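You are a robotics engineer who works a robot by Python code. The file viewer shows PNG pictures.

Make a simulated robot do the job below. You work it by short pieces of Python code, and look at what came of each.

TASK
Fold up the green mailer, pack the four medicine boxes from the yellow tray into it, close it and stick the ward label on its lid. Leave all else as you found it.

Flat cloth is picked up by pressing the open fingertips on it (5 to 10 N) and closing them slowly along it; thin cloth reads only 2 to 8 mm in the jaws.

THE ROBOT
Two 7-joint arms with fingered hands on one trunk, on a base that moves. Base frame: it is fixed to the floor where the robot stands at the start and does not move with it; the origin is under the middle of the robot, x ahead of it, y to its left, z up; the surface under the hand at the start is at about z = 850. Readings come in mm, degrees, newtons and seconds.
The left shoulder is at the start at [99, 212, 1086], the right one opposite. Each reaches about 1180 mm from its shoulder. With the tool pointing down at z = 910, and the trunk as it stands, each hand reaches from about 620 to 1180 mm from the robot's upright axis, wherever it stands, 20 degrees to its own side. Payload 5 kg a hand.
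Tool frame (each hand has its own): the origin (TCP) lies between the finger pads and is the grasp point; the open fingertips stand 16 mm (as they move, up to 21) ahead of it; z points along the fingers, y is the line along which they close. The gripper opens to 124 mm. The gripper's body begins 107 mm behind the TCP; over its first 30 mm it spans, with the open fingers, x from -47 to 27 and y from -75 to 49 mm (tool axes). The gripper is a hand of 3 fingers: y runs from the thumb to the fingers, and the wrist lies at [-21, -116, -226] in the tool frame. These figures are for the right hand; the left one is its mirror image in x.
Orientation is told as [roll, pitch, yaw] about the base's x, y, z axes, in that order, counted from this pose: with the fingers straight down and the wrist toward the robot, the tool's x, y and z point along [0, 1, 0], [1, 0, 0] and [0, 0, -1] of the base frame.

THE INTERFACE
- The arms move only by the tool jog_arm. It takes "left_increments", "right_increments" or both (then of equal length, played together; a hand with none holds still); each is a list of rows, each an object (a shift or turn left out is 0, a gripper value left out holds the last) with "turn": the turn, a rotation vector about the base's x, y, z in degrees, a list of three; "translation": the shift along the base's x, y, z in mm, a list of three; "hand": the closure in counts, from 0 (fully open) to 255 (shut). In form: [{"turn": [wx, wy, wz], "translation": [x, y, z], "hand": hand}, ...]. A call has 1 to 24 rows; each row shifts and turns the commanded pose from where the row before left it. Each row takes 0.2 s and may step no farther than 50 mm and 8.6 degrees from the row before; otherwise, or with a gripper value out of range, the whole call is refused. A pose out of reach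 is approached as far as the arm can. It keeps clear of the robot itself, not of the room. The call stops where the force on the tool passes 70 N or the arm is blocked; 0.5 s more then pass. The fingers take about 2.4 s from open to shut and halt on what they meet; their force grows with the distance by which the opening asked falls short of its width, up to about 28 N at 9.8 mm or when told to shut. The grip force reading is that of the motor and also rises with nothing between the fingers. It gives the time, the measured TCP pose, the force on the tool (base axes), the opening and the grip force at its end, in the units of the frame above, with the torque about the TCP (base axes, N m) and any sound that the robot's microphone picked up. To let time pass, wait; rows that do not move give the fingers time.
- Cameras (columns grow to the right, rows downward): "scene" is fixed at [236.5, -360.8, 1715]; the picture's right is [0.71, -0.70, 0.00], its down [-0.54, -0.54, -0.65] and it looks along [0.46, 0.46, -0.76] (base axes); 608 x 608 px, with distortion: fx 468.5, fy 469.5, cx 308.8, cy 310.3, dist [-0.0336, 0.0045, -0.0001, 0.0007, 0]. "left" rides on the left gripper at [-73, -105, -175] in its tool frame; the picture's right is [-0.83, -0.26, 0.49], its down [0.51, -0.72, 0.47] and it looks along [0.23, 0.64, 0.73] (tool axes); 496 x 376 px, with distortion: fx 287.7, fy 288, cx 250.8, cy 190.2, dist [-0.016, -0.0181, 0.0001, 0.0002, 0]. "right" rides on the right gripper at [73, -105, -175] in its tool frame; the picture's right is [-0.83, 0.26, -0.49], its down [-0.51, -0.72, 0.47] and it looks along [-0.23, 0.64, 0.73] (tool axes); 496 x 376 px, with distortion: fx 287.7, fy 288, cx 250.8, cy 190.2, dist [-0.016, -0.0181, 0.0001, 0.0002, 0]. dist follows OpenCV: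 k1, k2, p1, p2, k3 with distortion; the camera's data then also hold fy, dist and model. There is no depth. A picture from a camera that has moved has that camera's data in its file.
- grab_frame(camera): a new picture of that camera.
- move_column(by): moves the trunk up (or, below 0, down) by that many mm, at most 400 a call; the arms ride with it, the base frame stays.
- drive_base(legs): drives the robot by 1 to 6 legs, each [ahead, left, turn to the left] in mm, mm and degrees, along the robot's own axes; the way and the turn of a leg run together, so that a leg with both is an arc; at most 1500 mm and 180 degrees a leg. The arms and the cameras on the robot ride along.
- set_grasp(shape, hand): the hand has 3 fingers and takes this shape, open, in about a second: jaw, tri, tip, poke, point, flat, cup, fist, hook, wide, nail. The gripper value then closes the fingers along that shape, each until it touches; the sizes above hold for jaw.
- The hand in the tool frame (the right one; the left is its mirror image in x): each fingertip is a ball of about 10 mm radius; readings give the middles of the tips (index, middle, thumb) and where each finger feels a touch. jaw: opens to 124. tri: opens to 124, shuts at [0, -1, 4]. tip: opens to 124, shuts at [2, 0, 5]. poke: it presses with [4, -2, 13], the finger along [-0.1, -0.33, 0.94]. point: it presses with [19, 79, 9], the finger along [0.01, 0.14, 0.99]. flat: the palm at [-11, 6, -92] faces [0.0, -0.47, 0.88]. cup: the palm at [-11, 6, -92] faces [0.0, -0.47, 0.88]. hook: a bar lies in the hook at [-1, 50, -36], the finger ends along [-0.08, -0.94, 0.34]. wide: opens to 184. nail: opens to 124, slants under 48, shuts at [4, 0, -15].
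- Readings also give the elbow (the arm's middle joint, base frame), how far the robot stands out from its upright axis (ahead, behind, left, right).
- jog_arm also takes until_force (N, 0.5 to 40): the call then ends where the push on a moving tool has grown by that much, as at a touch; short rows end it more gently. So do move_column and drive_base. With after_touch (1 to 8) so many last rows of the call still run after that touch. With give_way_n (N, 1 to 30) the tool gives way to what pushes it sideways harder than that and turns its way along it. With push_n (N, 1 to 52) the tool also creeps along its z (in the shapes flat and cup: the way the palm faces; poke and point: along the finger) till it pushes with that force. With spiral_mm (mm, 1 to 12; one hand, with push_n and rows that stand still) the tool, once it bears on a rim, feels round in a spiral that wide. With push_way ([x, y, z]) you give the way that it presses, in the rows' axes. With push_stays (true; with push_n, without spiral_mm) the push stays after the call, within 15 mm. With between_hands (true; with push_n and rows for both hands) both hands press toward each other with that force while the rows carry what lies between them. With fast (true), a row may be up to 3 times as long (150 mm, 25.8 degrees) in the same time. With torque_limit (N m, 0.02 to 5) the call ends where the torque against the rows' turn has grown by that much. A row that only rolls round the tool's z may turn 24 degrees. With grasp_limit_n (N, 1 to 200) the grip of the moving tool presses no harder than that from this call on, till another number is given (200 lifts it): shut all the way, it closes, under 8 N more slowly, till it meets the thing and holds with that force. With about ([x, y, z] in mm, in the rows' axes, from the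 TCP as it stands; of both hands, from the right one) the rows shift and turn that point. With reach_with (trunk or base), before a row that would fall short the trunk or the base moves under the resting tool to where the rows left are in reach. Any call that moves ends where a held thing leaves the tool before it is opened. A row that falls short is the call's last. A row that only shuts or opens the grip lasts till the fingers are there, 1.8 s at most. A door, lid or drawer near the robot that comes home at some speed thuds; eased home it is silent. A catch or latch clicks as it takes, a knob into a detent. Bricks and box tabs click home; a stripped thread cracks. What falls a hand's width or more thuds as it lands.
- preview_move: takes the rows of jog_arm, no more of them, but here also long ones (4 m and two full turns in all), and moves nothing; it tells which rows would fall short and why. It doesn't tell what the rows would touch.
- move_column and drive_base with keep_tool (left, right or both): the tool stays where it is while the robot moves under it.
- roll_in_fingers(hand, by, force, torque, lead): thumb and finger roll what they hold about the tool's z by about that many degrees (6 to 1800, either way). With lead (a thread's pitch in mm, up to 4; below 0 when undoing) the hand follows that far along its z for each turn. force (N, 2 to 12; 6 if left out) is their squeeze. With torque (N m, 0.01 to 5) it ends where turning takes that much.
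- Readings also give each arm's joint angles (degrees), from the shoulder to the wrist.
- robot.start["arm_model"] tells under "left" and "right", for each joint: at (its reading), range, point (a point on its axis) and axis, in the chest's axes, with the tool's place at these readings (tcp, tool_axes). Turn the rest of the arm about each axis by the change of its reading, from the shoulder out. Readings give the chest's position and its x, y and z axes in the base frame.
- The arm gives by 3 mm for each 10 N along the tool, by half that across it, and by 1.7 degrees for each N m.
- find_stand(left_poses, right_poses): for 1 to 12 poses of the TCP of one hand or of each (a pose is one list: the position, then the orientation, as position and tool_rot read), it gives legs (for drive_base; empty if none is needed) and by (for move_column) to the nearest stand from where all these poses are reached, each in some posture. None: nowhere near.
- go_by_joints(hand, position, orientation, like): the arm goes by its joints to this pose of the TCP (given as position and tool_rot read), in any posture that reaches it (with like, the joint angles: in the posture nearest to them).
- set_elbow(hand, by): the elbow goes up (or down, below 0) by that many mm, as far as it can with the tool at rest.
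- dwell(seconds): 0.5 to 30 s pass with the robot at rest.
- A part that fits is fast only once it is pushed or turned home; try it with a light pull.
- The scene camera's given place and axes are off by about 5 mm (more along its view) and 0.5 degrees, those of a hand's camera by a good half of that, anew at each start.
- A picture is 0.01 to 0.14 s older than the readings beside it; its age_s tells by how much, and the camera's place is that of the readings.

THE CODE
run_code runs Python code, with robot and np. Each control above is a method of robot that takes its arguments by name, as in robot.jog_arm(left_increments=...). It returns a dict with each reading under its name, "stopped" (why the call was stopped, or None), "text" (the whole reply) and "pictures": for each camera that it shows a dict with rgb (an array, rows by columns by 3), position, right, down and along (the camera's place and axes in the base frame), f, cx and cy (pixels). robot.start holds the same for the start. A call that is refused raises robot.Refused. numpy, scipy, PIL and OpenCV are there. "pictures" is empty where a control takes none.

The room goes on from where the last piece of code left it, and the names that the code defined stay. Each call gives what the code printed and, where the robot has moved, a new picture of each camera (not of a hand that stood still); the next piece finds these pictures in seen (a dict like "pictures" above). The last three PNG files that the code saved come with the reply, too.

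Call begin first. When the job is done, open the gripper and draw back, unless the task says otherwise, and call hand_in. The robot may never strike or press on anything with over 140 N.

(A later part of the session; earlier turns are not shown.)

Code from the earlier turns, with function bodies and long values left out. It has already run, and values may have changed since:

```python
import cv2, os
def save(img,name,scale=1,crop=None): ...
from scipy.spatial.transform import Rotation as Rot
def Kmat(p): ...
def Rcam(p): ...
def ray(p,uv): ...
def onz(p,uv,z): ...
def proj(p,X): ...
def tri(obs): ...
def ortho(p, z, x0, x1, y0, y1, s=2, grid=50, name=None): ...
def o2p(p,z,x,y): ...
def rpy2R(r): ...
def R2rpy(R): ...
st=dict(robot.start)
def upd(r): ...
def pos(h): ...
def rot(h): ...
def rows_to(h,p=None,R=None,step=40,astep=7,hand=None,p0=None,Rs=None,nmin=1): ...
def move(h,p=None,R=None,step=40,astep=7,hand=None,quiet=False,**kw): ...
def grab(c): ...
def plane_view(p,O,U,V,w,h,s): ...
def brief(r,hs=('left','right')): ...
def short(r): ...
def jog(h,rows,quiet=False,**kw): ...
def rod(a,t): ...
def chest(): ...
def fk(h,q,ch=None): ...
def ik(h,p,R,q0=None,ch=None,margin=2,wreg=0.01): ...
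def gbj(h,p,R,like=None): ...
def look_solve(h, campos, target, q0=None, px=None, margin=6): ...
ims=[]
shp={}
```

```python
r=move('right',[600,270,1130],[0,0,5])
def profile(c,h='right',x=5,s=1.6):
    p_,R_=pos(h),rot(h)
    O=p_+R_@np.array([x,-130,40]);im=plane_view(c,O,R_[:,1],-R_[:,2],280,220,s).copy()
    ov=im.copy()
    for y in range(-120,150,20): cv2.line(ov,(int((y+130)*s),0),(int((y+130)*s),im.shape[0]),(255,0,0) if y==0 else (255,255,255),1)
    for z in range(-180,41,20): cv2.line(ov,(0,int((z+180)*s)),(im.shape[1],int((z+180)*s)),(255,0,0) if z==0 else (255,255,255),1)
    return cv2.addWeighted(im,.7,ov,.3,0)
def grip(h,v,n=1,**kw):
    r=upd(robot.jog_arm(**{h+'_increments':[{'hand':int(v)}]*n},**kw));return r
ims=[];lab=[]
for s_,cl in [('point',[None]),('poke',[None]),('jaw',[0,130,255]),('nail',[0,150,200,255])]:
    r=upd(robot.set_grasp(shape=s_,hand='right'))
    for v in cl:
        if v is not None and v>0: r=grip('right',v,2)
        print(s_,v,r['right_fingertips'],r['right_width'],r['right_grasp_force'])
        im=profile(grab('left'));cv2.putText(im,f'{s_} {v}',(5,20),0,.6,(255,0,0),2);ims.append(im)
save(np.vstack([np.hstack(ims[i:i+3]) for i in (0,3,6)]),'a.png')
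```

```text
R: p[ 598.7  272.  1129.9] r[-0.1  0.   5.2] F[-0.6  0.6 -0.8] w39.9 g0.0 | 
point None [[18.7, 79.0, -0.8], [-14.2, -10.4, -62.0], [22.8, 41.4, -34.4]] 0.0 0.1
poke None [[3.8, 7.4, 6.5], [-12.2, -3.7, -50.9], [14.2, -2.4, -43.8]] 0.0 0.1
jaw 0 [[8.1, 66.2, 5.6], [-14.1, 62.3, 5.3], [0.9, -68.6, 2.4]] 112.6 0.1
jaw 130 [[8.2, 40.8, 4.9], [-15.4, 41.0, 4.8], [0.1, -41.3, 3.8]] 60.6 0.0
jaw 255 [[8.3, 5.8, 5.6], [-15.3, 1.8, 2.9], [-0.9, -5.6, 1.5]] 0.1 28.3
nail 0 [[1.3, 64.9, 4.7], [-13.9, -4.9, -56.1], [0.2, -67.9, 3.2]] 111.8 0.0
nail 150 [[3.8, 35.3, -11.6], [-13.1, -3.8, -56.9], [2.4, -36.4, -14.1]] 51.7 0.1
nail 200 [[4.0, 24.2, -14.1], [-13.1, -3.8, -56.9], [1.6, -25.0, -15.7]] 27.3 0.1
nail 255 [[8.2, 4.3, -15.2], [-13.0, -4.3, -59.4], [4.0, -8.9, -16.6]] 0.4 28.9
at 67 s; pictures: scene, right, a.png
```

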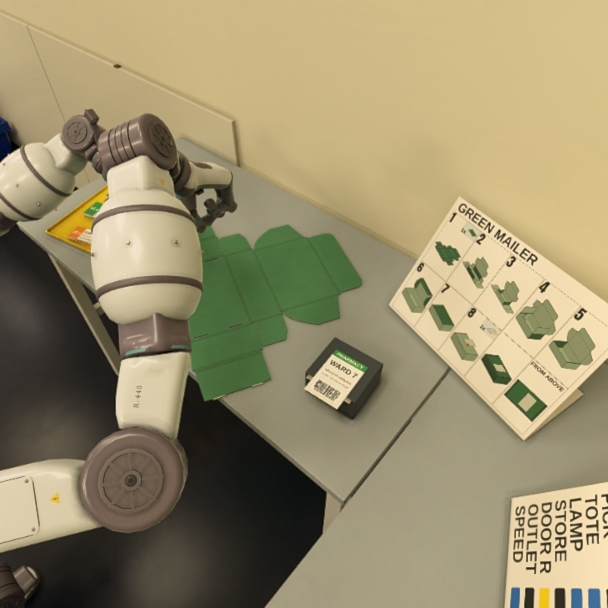

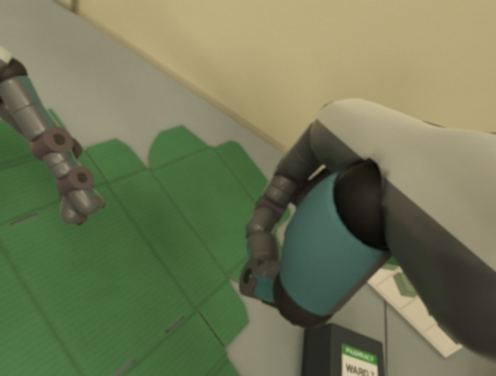

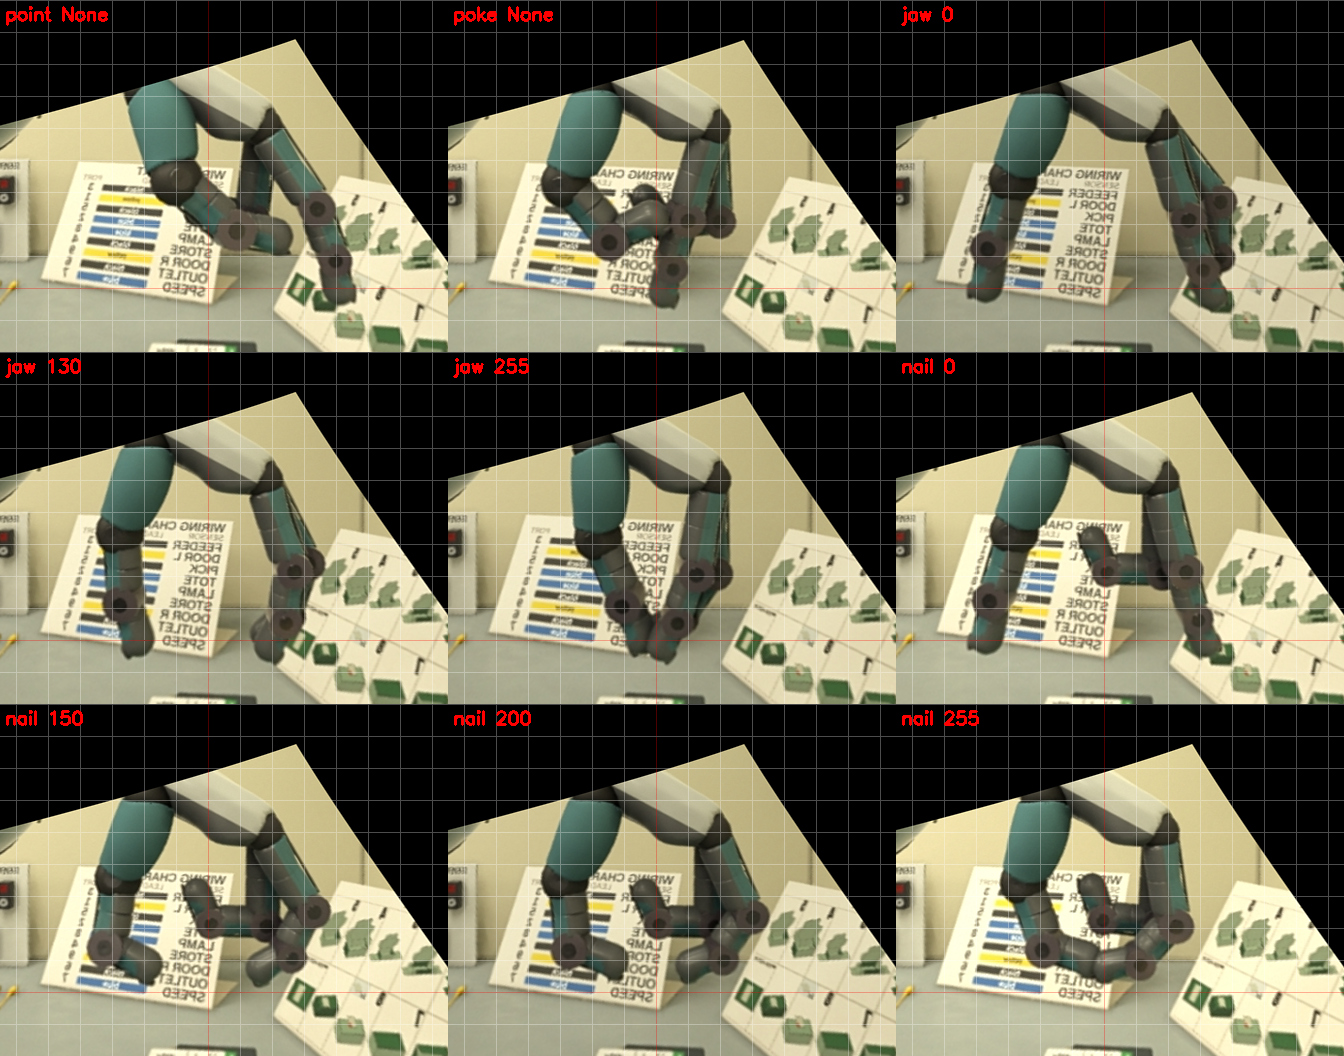

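```python
def shape(h,s_):
    r=upd(robot.set_grasp(shape=s_,hand=h));return r
def tips(h):
    return np.array(st[h+'_fingertips'])@rot(h).T+pos(h)
shape('right','jaw')
r=move('right',[520,0,1120],[0,0,5])
shape('left','poke')
r=move('left',[500,630,1000],[0,0,0])
r=move('left',[500,630,895])
r=move('left',[500,630,850],step=4,until_force=2)
print(tips('left'))
r=upd(robot.dwell(seconds=1));brief(r,('left',));print(tips('left'))
r=move('left',[500,630,900])
```

```text
R: p[ 520.1   -0.7 1121.7] r[-0.1  0.   5.1] F[-0.5  0.   0.6] w121.9 g0.1 | 
L: p[ 500.3  629.2 1000.1] r[ 0.1  0.  -0.3] F[ 0.4 -0.4 -0.5] w0.2 g0.0 | 
L: p[500.9 630.2 895.2] r[ 0.1  0.2 -0.4] F[-0.4 -0.3 -0.7] w0.2 g0.1 | 
L: p[500.  630.3 864.2] r[ 0.   0.2 -0.4] F[-0.4 -0.2  0.9] w0.2 g0.0 |  STOP:stopped in row 10 (left hand): the force on the tool changed by as much as was asked; the commanded pose now lies on the row's line, as far along as the tool got
   >left_touch: [[-7.6, 5.0, 15.7], -, -]
[[500.8 626.  860. ]
 [496.1 643.2 920.1]
 [496.3 621.3 914.9]]
L: p[500.  630.3 864.2] r[ 0.   0.2 -0.4] F[-0.2 -0.4  0.6] w0.2 g0.0 | 
   >left_mean force: [0.15, 0.26, 0.62]
   >left_touch: [[-7.8, 4.8, 14.7], -, -]
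   >right_mean force: [0.06, 0.13, 0.15]
[[500.8 626.  860. ]
 [496.1 643.2 920.1]
 [496.3 621.3 914.9]]
L: p[499.1 630.8 900.7] r[ 0.1  0.1 -0.4] F[ 0.5 -0.1  0.6] w0.2 g0.0 |
at 82 s; pictures: scene, right, left
```

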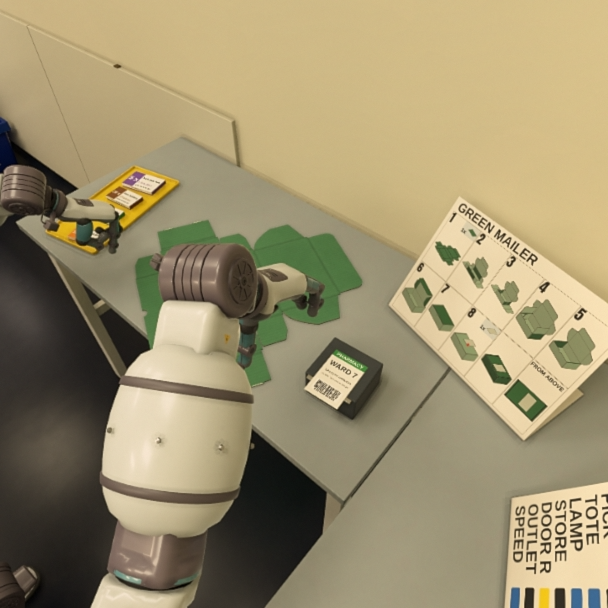

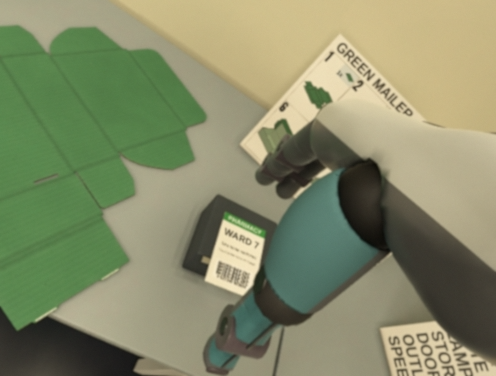

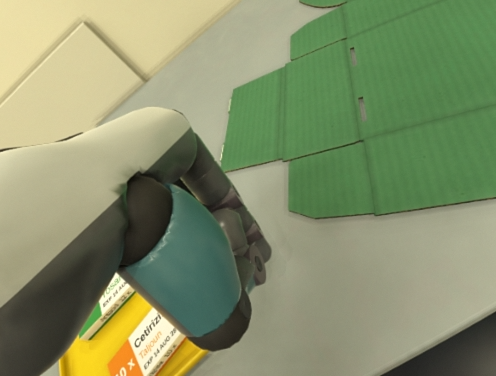

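```python
cA=seen['left'];cR1=seen['right']
r=move('left',[600,400,900])
r=move('left',[600,400,850],step=4,until_force=2);print(tips('left')[0])
r=move('left',[600,400,900])
views=[]
for p_ in [[500,520,1000],[620,640,1000],[720,470,1020],[520,380,1000]]:
    move('left',p_,[0,0,-10],quiet=True);upd(robot.dwell(seconds=.5));views.append(grab('left'))
ims=[ortho(v,852,380,1020,50,700,1.0,50) for v in views]
save(np.vstack([np.hstack(ims[:2]),np.hstack(ims[2:])]),'a.png')
```

```text
L: p[599.7 401.2 899.1] r[ 0.1  0.2 -0.3] F[0.1 0.  0.1] w0.2 g0.1 | 
L: p[599.7 397.7 868.2] r[ 0.   0.2 -0.3] F[-0.7  0.9  1.2] w0.2 g0.1 |  STOP:stopped in row 11 (left hand): the force on the tool changed by as much as was asked; the commanded pose now lies on the row's line, as far along as the tool got
   >left_touch: [[-7.9, 6.3, 15.5], -, -]
[600.7 392.5 864.7]
L: p[600.1 400.5 898.7] r[ 0.1  0.2 -0.3] F[ 0.2 -0.5  0. ] w0.2 g0.0 |
at 97 s; pictures: scene, left, a.png
```

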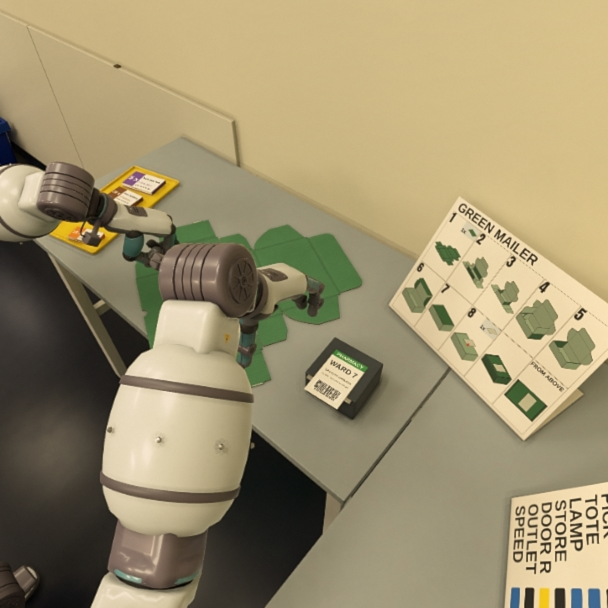

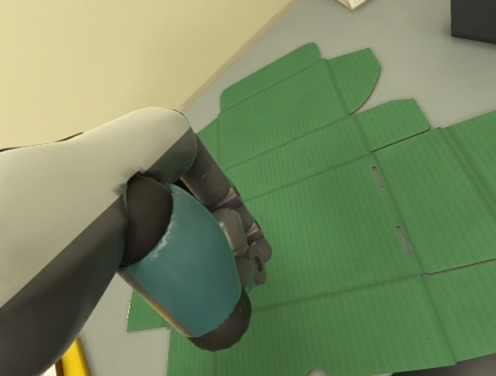

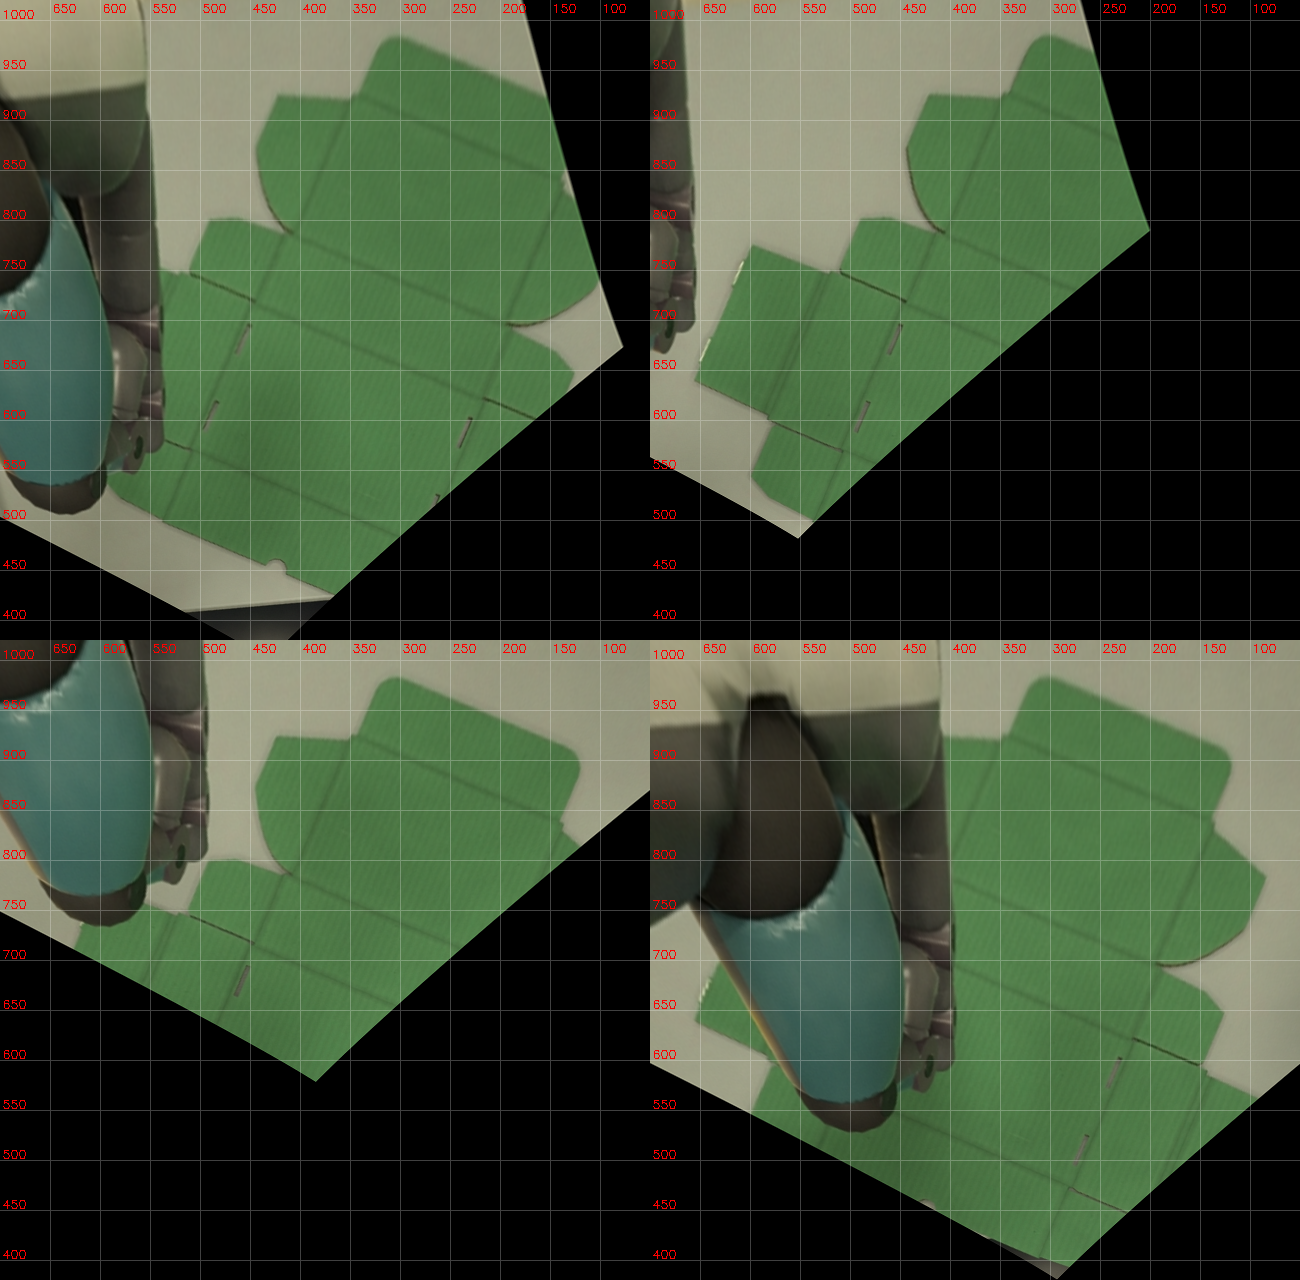

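```python
BOX={'c':np.array([595.,362,850]),'th':-22.9}
def Rz(t): return Rot.from_euler('z',t,degrees=True).as_matrix()
def B2W(p): return BOX['c']+Rz(BOX['th'])@np.array(p,float)
def W2B(p): return (np.array(p,float)-BOX['c'])@Rz(BOX['th'])
def inbox(p):
    q=dict(p);R=Rz(BOX['th'])
    q['position']=W2B(p['position'])
    for k in ('right','down','along'): q[k]=np.array(p[k])@R
    return q
ortho(inbox(views[0]),3,-180,400,-300,300,2,20,'a.png');
ortho(inbox(views[3]),3,-180,400,-300,300,2,20,'b.png');
ortho(inbox(views[1]),3,-180,400,0,310,2,20,'c.png');
```

```text
at 97 s; pictures: a.png, b.png, c.png
```

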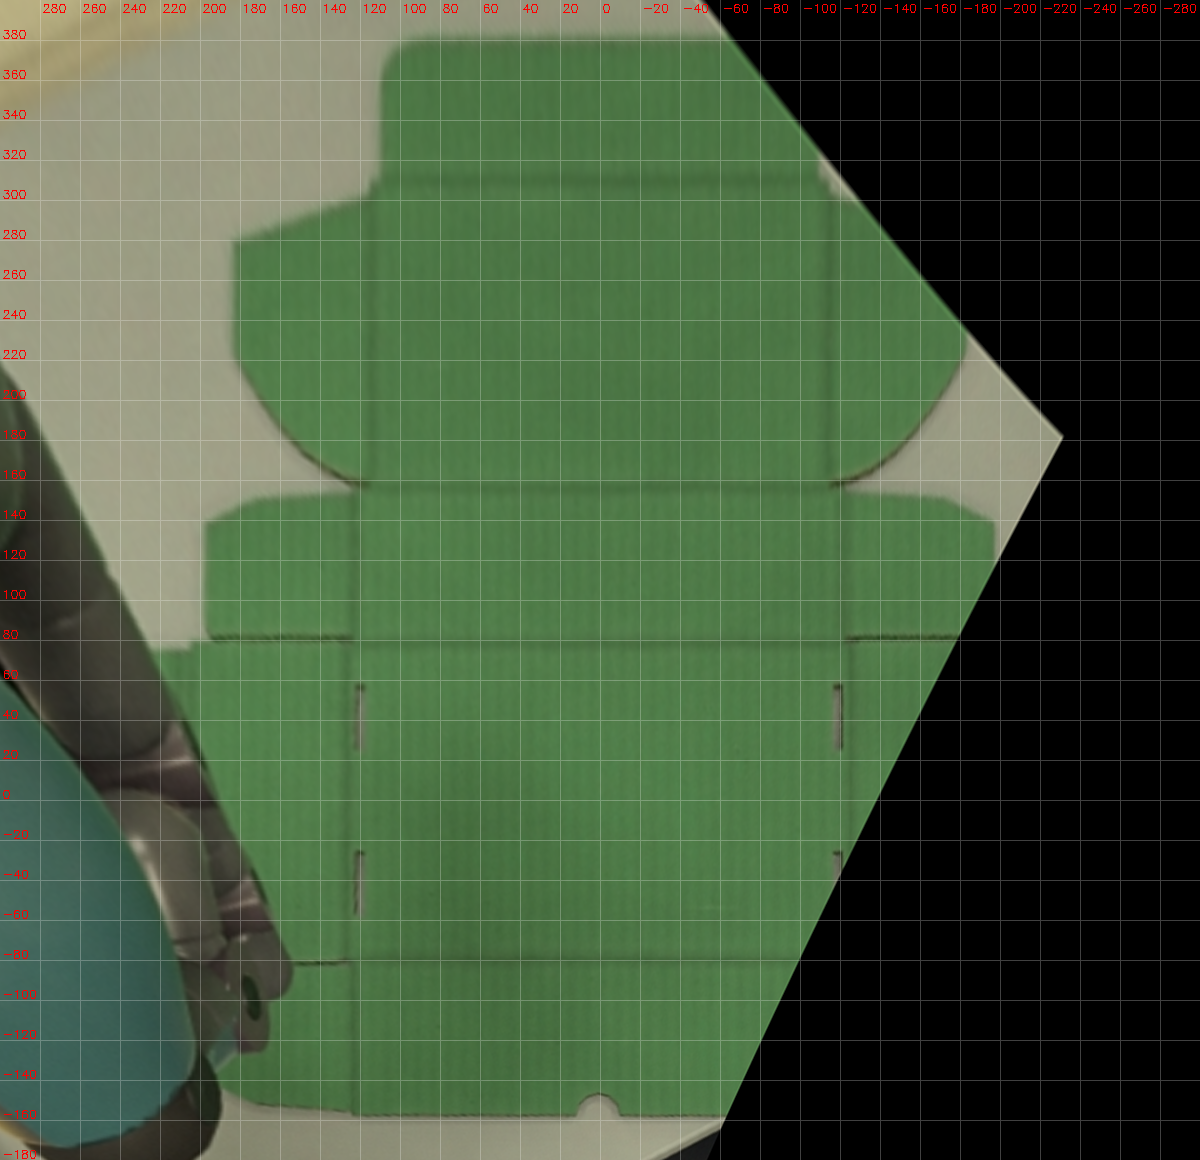

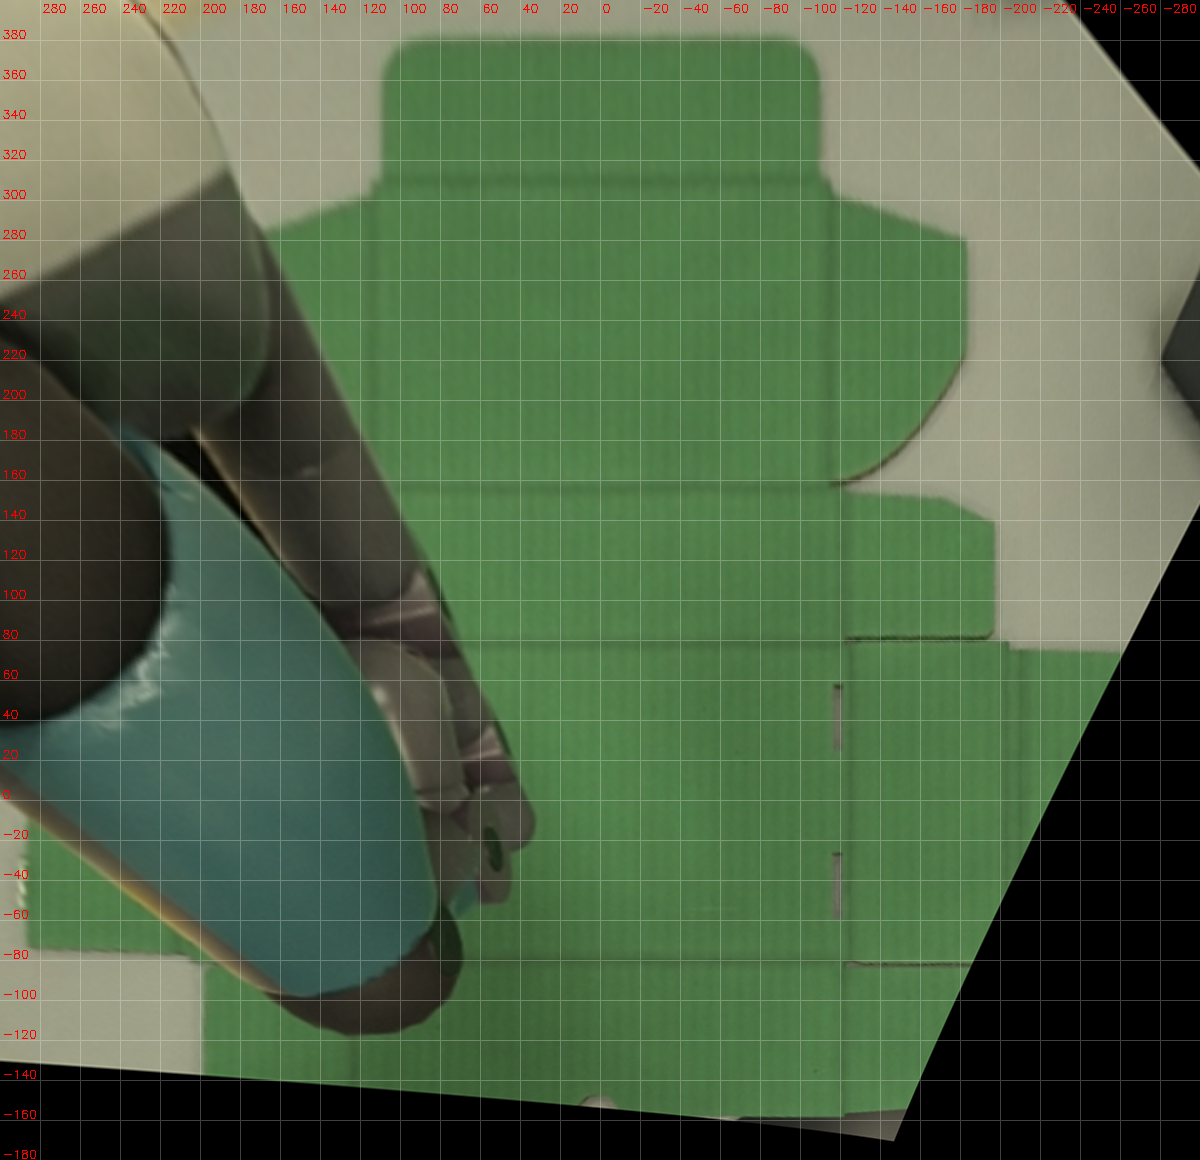

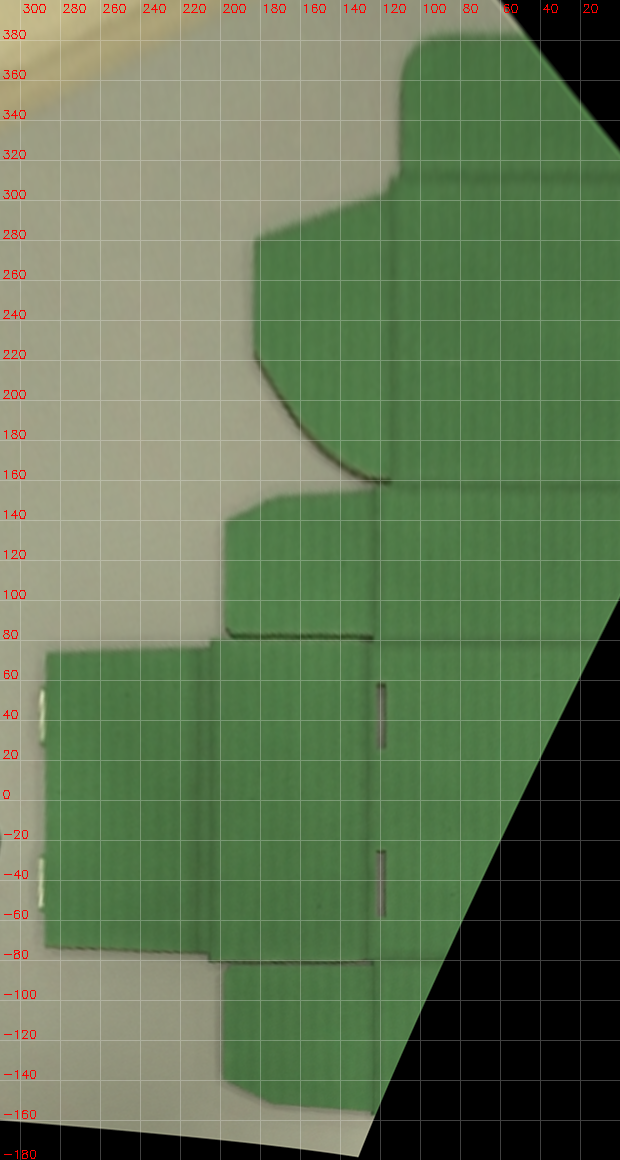

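```python
r=move('left',[520,520,1100],[0,0,-10])
r=move('left',[500,430,1090],[-76,23,-30])
shape('right','flat')
r=move('right',[500,200,1090],[0,0,5])
c=grab('left');print(c['position'],proj(c,tips('right')),tips('right'),tips('left'))
r=move('right',[480,330,1130],[0,0,5])
c=grab('left');print(proj(c,tips('right')))
def profile2(c,h,x,y0,y1,z0,z1,s=6,g=10):
    p_,R_=pos(h),rot(h)
    O=p_+R_@np.array([x,y0,z1]);im=plane_view(c,O,R_[:,1],-R_[:,2],y1-y0,z1-z0,s).copy();ov=im.copy()
    for y in range(y0,y1,g): cv2.line(ov,(int((y-y0)*s),0),(int((y-y0)*s),im.shape[0]),(255,255,255),1);cv2.putText(ov,str(y),(int((y-y0)*s),12),0,.4,(255,0,0),1)
    for z in range(z0,z1,g): cv2.line(ov,(0,int((z-z0)*s)),(im.shape[1],int((z-z0)*s)),(255,255,255),1);cv2.putText(ov,str(z),(0,int((z-z0)*s)),0,.4,(255,0,0),1)
    return cv2.addWeighted(im,.6,ov,.4,0)
print(st['right_fingertips'])
save(profile2(c,'right',16,10,160,-120,10),'a.png')
```

```text
L: p[ 519.6  522.4 1099.7] r[  0.1   0.  -10.3] F[-0.2  0.  -0.5] w0.2 g0.1 | 
L: p[ 501.9  429.1 1091.3] r[-76.3  23.2 -30. ] F[0.3 0.3 0. ] w0.2 g0.0 | 
R: p[ 502.6  201.1 1088. ] r[0. 0. 5.] F[-0.9 -0.3 -0.2] w119.1 g0.1 | 
[ 532.8  584.5 1234.7] [[332.8 103.7]
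 [333.7  96.5]
 [361.3 133.5]] [[ 618.9  227.5 1117.7]
 [ 634.6  196.9 1111.9]
 [ 567.8  258.5 1146.3]] [[ 501.9  422.5 1093.1]
 [ 526.8  480.1 1093.2]
 [ 527.9  465.4 1111.4]]
R: p[ 479.5  329.9 1130.8] r[0. 0. 5.] F[0.1 0.  0.3] w119.1 g0.1 | 
[[329.2  95.9]
 [330.8  86. ]
 [376.8 144.6]]
[[16.2, 118.2, -29.7], [-15.7, 131.1, -23.9], [51.5, 70.0, -58.3]]
at 106 s; pictures: scene, right, left, a.png
```

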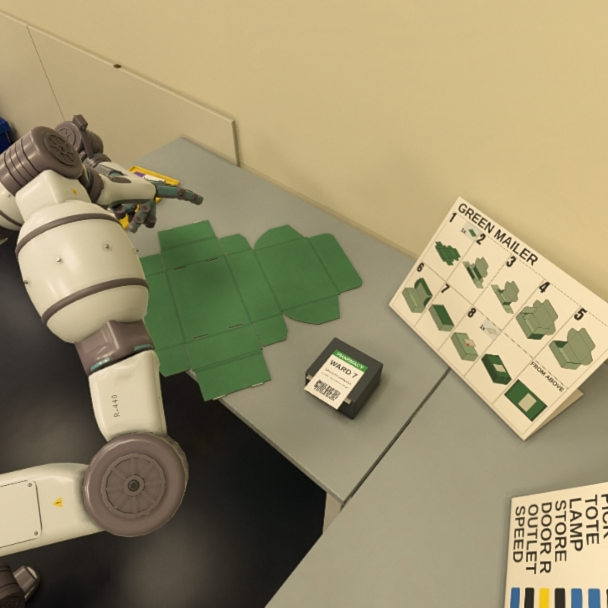

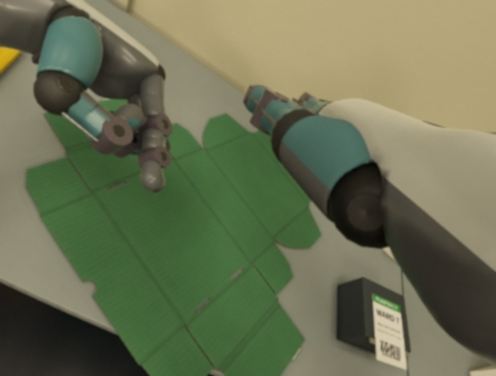

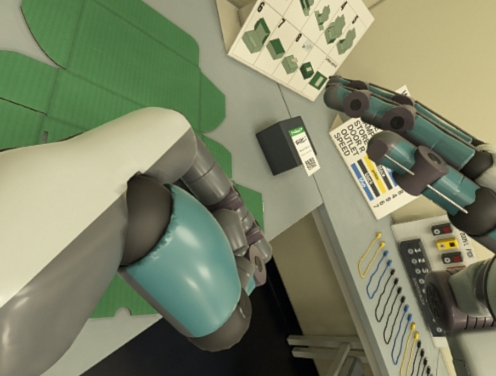

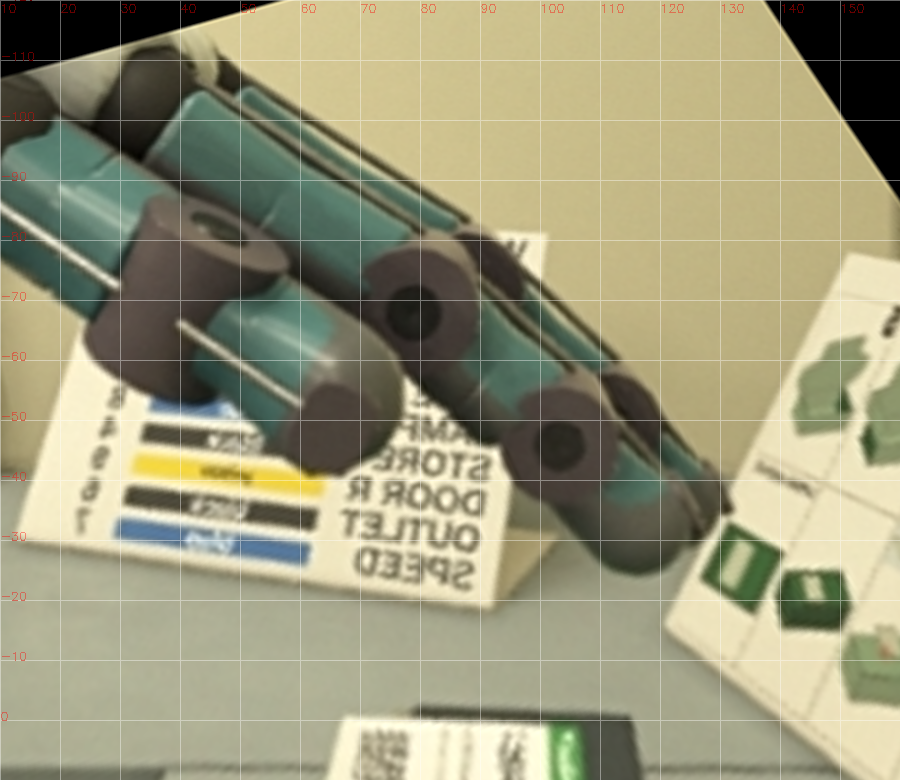

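```python
r=move('right',[500,20,1130],[0,0,5])
r=move('left',[520,520,1100],[0,0,-40])
shape('left','jaw')
def chk(h,p,R,q0=None,ch=None,lab=''):
    if np.shape(R)==(3,): R=rpy2R(R)
    if q0 is None: q0=[100,45,-50,95,60,-80,40]
    q,ep,er=ik(h,np.array(p,float),R,q0,ch,margin=4,wreg=0.02);J=fk(h,q,ch)[2]
    print(lab,h,np.array(p),R2rpy(R),'q',q.round(),'err %.1f %.1f'%(ep,er),'elb',J[3].round(),'wr',J[5].round());return q
for yaw in (-93,-80,-68): chk('left',B2W([25,0,17]),[0,0,yaw])
for yaw in (-65,-52,-40): chk('left',[491,370,867],[0,0,yaw])
print(st['left_fingertips'])
```

```text
R: p[ 498.4   19.5 1129.4] r[0. 0. 5.] F[-0.1 -0.5 -0.1] w119.1 g0.0 | 
L: p[ 520.6  520.1 1099.4] r[  0.4  -0.1 -40. ] F[0.2 0.4 0.2] w0.2 g0.2 | 
 left [618.  352.3 867. ] [  0.   0. -93.] q [101.   3. -49.  45.  81. -85. -66.] err 0.0 0.0 elb [ 237.  630. 1039.] wr [ 645.  467. 1093.]
 left [618.  352.3 867. ] [  0.   0. -80.] q [ 99.   7. -52.  54.  79. -78. -50.] err 0.0 0.0 elb [ 227.  664. 1021.] wr [ 619.  470. 1093.]
 left [618.  352.3 867. ] [  0.   0. -68.] q [ 98.  11. -55.  61.  75. -72. -34.] err 0.0 0.0 elb [ 219.  690. 1014.] wr [ 594.  468. 1093.]
 left [491 370 867] [  0.   0. -65.] q [ 93.  25. -60.  91.  73. -70. -14.] err 0.0 0.0 elb [168. 798. 986.] wr [ 461.  484. 1093.]
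 left [491 370 867] [  0.   0. -52.] q [ 94.  26. -63.  95.  64. -68.   3.] err 0.0 0.0 elb [165. 810. 993.] wr [ 437.  474. 1093.]
 left [491 370 867] [  0.   0. -40.] q [ 94.  27. -65.  99.  55. -69.  19.] err 0.0 0.0 elb [164. 812. 995.] wr [ 416.  461. 1093.]
[[-7.7, 67.5, 5.4], [16.1, 63.4, 5.1], [-1.6, -68.2, 4.2]]
at 112 s; pictures: scene, right, left
```

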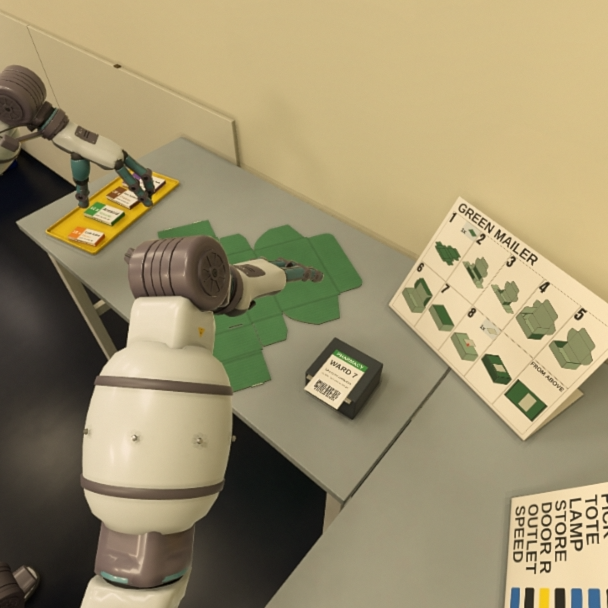

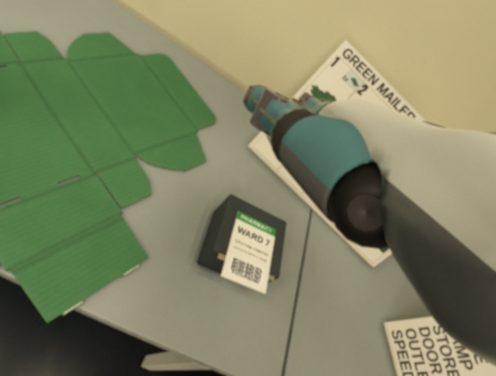

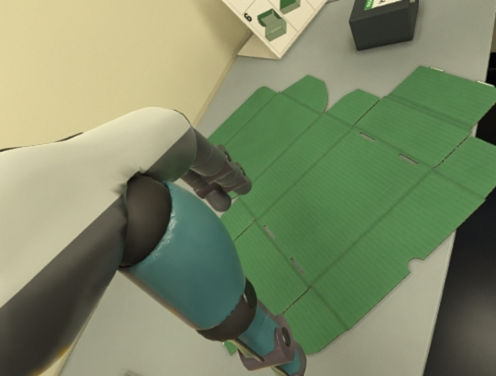

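```python
chk('right',[250,60,980],[0,-10,35],st['right_joint angles'])
r=move('right',[250,60,1000],[0,-10,35])
print(st['right_joint angles'],st['right_elbow'])
r=move('left',B2W([25,0,110]),[0,0,-88])
r=move('left',B2W([25,0,32]))
r=move('left',B2W([25,0,5]),step=4,until_force=4);print(tips('left'))
```

```text
right [250  60 980] [  0. -10.  35.] q [ 99. 104. -71. 140.  85. -38.   9.] err 0.0 0.0 elb [-220. -305. 1225.] wr [ 137.  -45. 1182.]
R: p[ 251.6   60.9 1000.2] r[-0.2 -9.8 35.1] F[ 0.5  0.4 -0.5] w119.1 g0.1 | 
[86.2, 106.8, -56.1, 139.8, 89.1, -36.0, 9.1] [-221.6, -300.1, 1258.4]
L: p[617.6 351.3 961.1] r[  0.2  -0.3 -88.1] F[ 0.7 -0.7 -0.6] w120.1 g0.0 | 
L: p[619.  351.9 881.5] r[ -0.1  -0.3 -88. ] F[-0.3 -0.3 -0.4] w120.1 g0.0 | 
L: p[617.8 353.8 868.1] r[ -0.1  -0.6 -88.2] F[0.6 0.7 1.3] w120.0 g0.0 |  STOP:stopped in row 6 (left hand): the force on the tool changed by as much as was asked; the commanded pose now lies on the row's line, as far along as the tool got
   >left_touch: [-, [11.9, 75.4, 15.7], -]
[[610.7 282.9 865.1]
 [635.4 282.2 863.1]
 [616.1 425.8 865.6]]
at 120 s; pictures: scene, right, left
```

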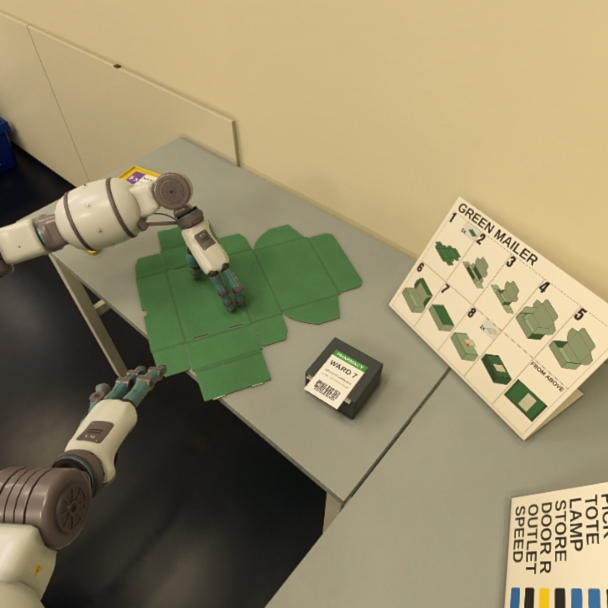

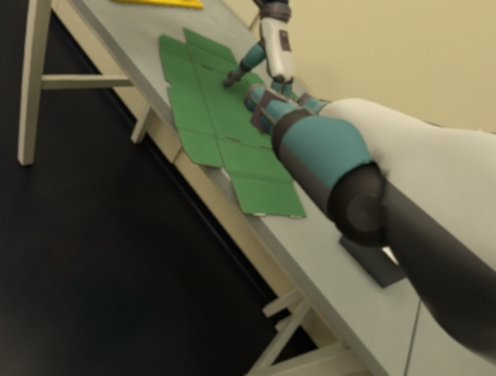

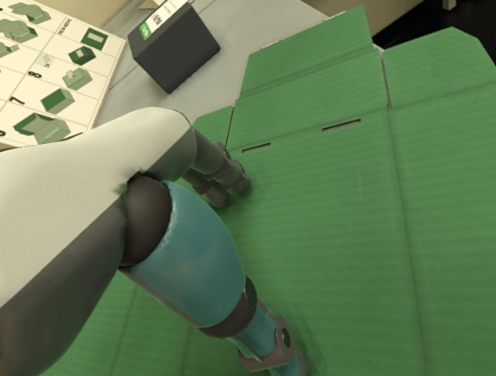

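```python
r=jog('left',[{}]*8,push_n=8);print(tips('left'))
def slide(h,c1,th1,frac=1,push=8,step=8,astep=1.5):
    c0=BOX['c'].copy();th0=BOX['th'];c1=c0+(np.array(c1,float)-c0)*frac;dth=(th1-th0)*frac
    off=pos(h)-c0;off[2]=0
    n=int(max(np.ceil(np.linalg.norm(c1-c0)/step),np.ceil(abs(dth)/astep),1))
    pts=[c0+(c1-c0)*i/n+Rz(dth*i/n)@off for i in range(n+1)]
    rows=[{'translation':(pts[i+1]-pts[i]).tolist(),'turn':[0,0,dth/n]} for i in range(n)]
    r=jog(h,rows,push_n=push);BOX['c']=c1;BOX['th']=th0+dth;return r
r=slide('left',[467,368,850],5,0.5)
print(BOX)
ortho(inbox(grab('left')),3,-180,200,-300,100,2,20,'a.png');
```

```text
L: p[619.2 352.9 867.2] r[  0.3  -1.2 -88. ] F[-0.4  1.9  9.1] w116.8 g0.0 | 
   >left_mean force: [-0.01, 1.55, 6.23]
   >left_touch: [-, [11.8, 74.3, 15.5], -]
   >right_mean force: [-0.18, -0.03, 0.24]
[[612.4 282.  864.8]
 [637.  283.3 863.9]
 [617.3 424.8 864. ]]
L: p[557.7 360.4 867.5] r[  0.3  -1.4 -73.7] F[ 3.5 -0.8  9.2] w112.9 g0.0 | 
   >left_touch: [-, [11.0, 74.3, 16.2], [-2.9, -73.3, 11.5]]
{'c': array([531., 365., 850.]), 'th': -8.95}
at 125 s; pictures: scene, left, a.png
```

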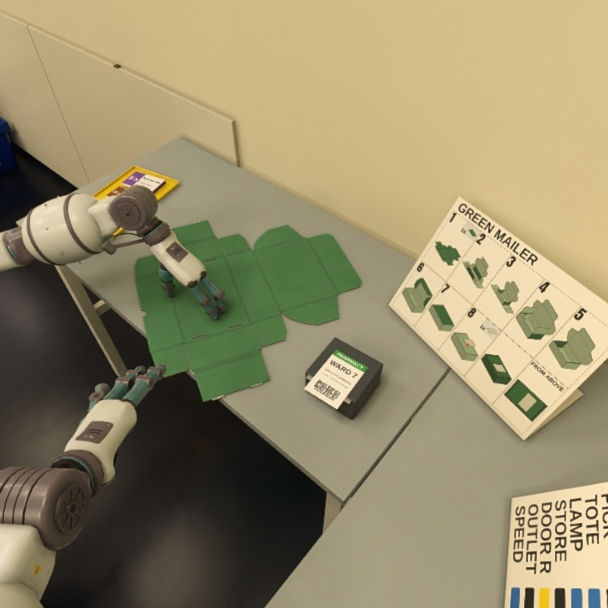

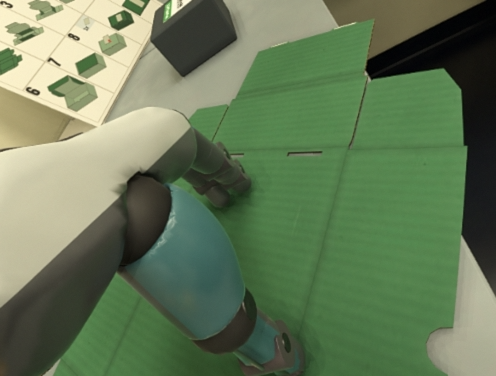

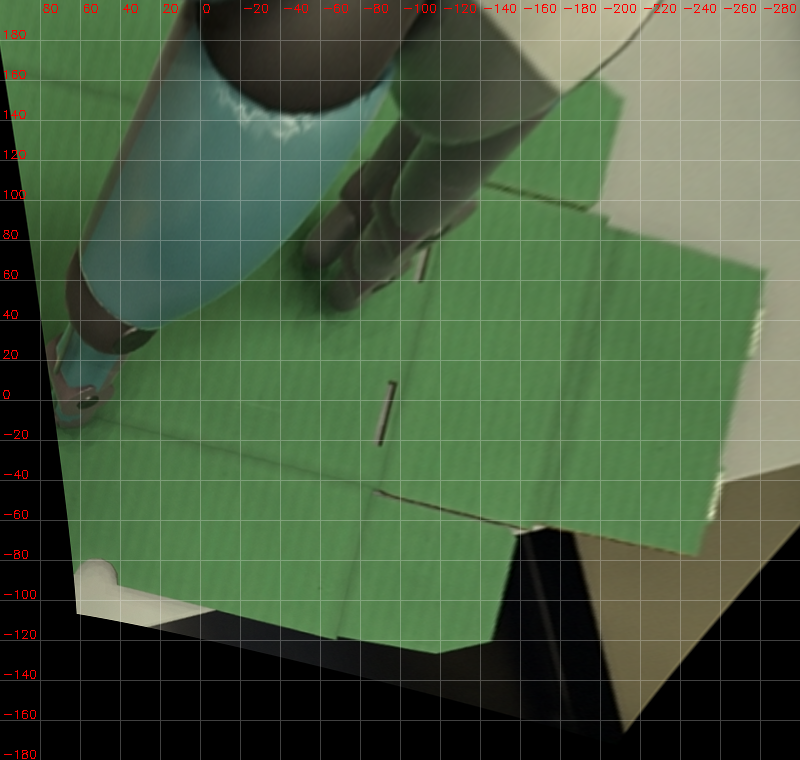

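```python
BOX={'c':np.array([595.,362,850]),'th':-22.9}
ANG=dict(front=0,back=0,lid=0,tuck=0,dl=0,dr=0,fl=0,fr=0,bl=0,br=0,sl=0,sr=0,il=0,ir=0)
def T(axis,pt,ang):
    R=rod(np.array(axis,float),np.radians(ang));M=np.eye(4);M[:3,:3]=R;M[:3,3]=np.array(pt)-R@np.array(pt,float);return M
HZ=1.5
def frames(A=None):
    A={**ANG,**(A or {})};F={'base':np.eye(4)}
    F['front']=T([0,1,0],[-79,0,HZ],A['front']);F['back']=T([0,-1,0],[79,0,HZ],A['back'])
    F['lid']=F['back']@T([0,-1,0],[156,0,HZ],A['lid']);F['tuck']=F['lid']@T([0,-1,0],[309.5,0,HZ],A['tuck'])
    for s,k in ((1,'l'),(-1,'r')):
        F['d'+k]=F['lid']@T([s,0,0],[0,s*115,HZ],A['d'+k])
        F['f'+k]=F['front']@T([s,0,0],[0,s*123,HZ],A['f'+k]);F['b'+k]=F['back']@T([s,0,0],[0,s*123,HZ],A['b'+k])
        F['s'+k]=T([s,0,0],[0,s*125.5,HZ],A['s'+k])
        F['t'+k]=F['s'+k]@T([s,0,0],[0,s*204,HZ],A['i'+k]/2);F['i'+k]=F['t'+k]@T([s,0,0],[0,s*211,HZ],A['i'+k]/2)
    return F
POLY={'base':[(-79,-125.5),(79,-125.5),(79,125.5),(-79,125.5)],'front':[(-79,-123),(-157,-123),(-157,-11),(-147,0),(-157,11),(-157,123),(-79,123)],
'back':[(79,-123),(156,-123),(156,123),(79,123)],'lid':[(156,-115),(309.5,-115),(309.5,115),(156,115)],
'tuck':[(309.5,-110),(363,-110),(376,-104),(381,-92),(381,92),(376,104),(363,110),(309.5,110)]}
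for s,k in ((1,'l'),(-1,'r')):
    POLY['d'+k]=[(a,s*b) for a,b in [(158,115),(163,135),(176,152),(196,168),(222,183.5),(280,183.5),(301,115)]]
    POLY['b'+k]=[(a,s*b) for a,b in [(82,123),(82,197),(139,197),(151,173),(154,123)]]
    POLY['f'+k]=[(-a,b) for a,b in POLY['b'+k]]
    POLY['s'+k]=[(a,s*b) for a,b in [(-80,125.5),(-80,204),(80,204),(80,125.5)]]
    POLY['i'+k]=[(a,s*b) for a,b in [(-76,211),(-74,286),(74,286),(76,211)]]
def ppt(panel,a,b,off=0,A=None):
    return (frames(A)[panel]@np.array([a,b,HZ+off,1]))[:3]
def overlay(c,A=None,s=2,crop=None,panels=None,hands=True):
    im=cv2.resize(np.ascontiguousarray(c['rgb']),None,fx=s,fy=s,interpolation=cv2.INTER_CUBIC);F=frames(A)
    Rc=Rcam(c)
    for k,pl in POLY.items():
        if panels is not None and k not in panels: continue
        X=np.array([B2W((F[k]@np.array([a,b,HZ,1]))[:3]) for a,b in pl+pl[:1]])
        for i in range(len(X)-1):
            seg=np.linspace(X[i],X[i+1],12);Xc=(seg-c['position'])@Rc.T
            ok=(Xc[:,2]>10)&(np.hypot(Xc[:,0],Xc[:,1])<1.3*Xc[:,2])
            if ok.sum()<2: continue
            uv=(proj(c,seg[ok])+.5)*s-.5
            cv2.polylines(im,[(uv*16).astype(np.int32)],False,(255,60,255),1,cv2.LINE_AA,4)
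    if crop: im=im[int(crop[1]*s):int(crop[3]*s),int(crop[0]*s):int(crop[2]*s)]
    return im
def BR_(rpy): return Rz(BOX['th'])@rpy2R(rpy)
def btips(h): return np.array([W2B(t) for t in tips(h)])
r=move('left',pos('left')+[0,0,25])
r=move('left',B2W([35,0,40]),BR_([0,0,-72]))
r=move('left',B2W([35,0,5]),step=4,until_force=4)
r=jog('left',[{}]*6,push_n=10);print(btips('left'))
save(overlay(grab('left')),'a.png')
Rp=BR_([0,-35,10]);mid=np.array([-15.7,131,-24])
for tp in [(-190,-112,-14),(-146,-112,-14),(-91,-100,66),(-46,-100,59)]:
    chk('right',B2W(tp)-Rp@mid,Rp,st['right_joint angles'])
```

```text
L: p[556.5 361.  887.6] r[  0.   -0.6 -74. ] F[1.4 0.  0.3] w115.1 g0.2 | 
L: p[624.9 348.4 888.3] r[  0.    0.5 -94.8] F[-0.9 -0.5  0.5] w121.7 g0.0 | 
L: p[628.5 348.9 869.3] r[  0.    0.2 -94.9] F[-0.3  0.1  1. ] w121.6 g0.1 |  STOP:stopped in row 8 (left hand): the force on the tool changed by as much as was asked; the commanded pose now lies on the row's line, as far along as the tool got
   >left_touch: [-, [11.0, 74.5, 15.7], -]
L: p[626.8 348.9 867. ] r[  0.4  -0.7 -94.9] F[0.  2.2 8.2] w122.1 g0.0 | 
   >left_mean force: [0.22, 1.2, 7.2]
   >left_touch: [-, [11.1, 74.7, 16.3], -]
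   >right_mean force: [0.29, 0.01, -0.08]
[[ 47.4 -69.7  14. ]
 [ 72.2 -63.8  12.9]
 [ 12.4  68.9  13.4]]
 right [288.7 368.9 741.2] [ -0.  -35.  -12.9] q [ 49.  30. -67. 128. -44. -98.  77.] err 0.0 0.0 elb [-21. -28. 776.] wr [ 65. 398. 859.]
 right [329.2 351.8 741.2] [ -0.  -35.  -12.9] q [ 59.  35. -73. 126. -36. -99.  83.] err 0.0 0.0 elb [ 37. -55. 819.] wr [106. 381. 859.]
 right [384.6 341.5 821.2] [ -0.  -35.  -12.9] q [  68.   36.  -69.  128.  -25. -101.   80.] err 0.0 0.0 elb [ 91. -60. 862.] wr [161. 371. 939.]
 right [426.  324.  814.2] [ -0.  -35.  -12.9] q [ 69.  38. -67. 124. -23. -95.  81.] err 0.0 0.0 elb [ 94. -72. 875.] wr [203. 353. 932.]
at 133 s; pictures: scene, left, a.png
```

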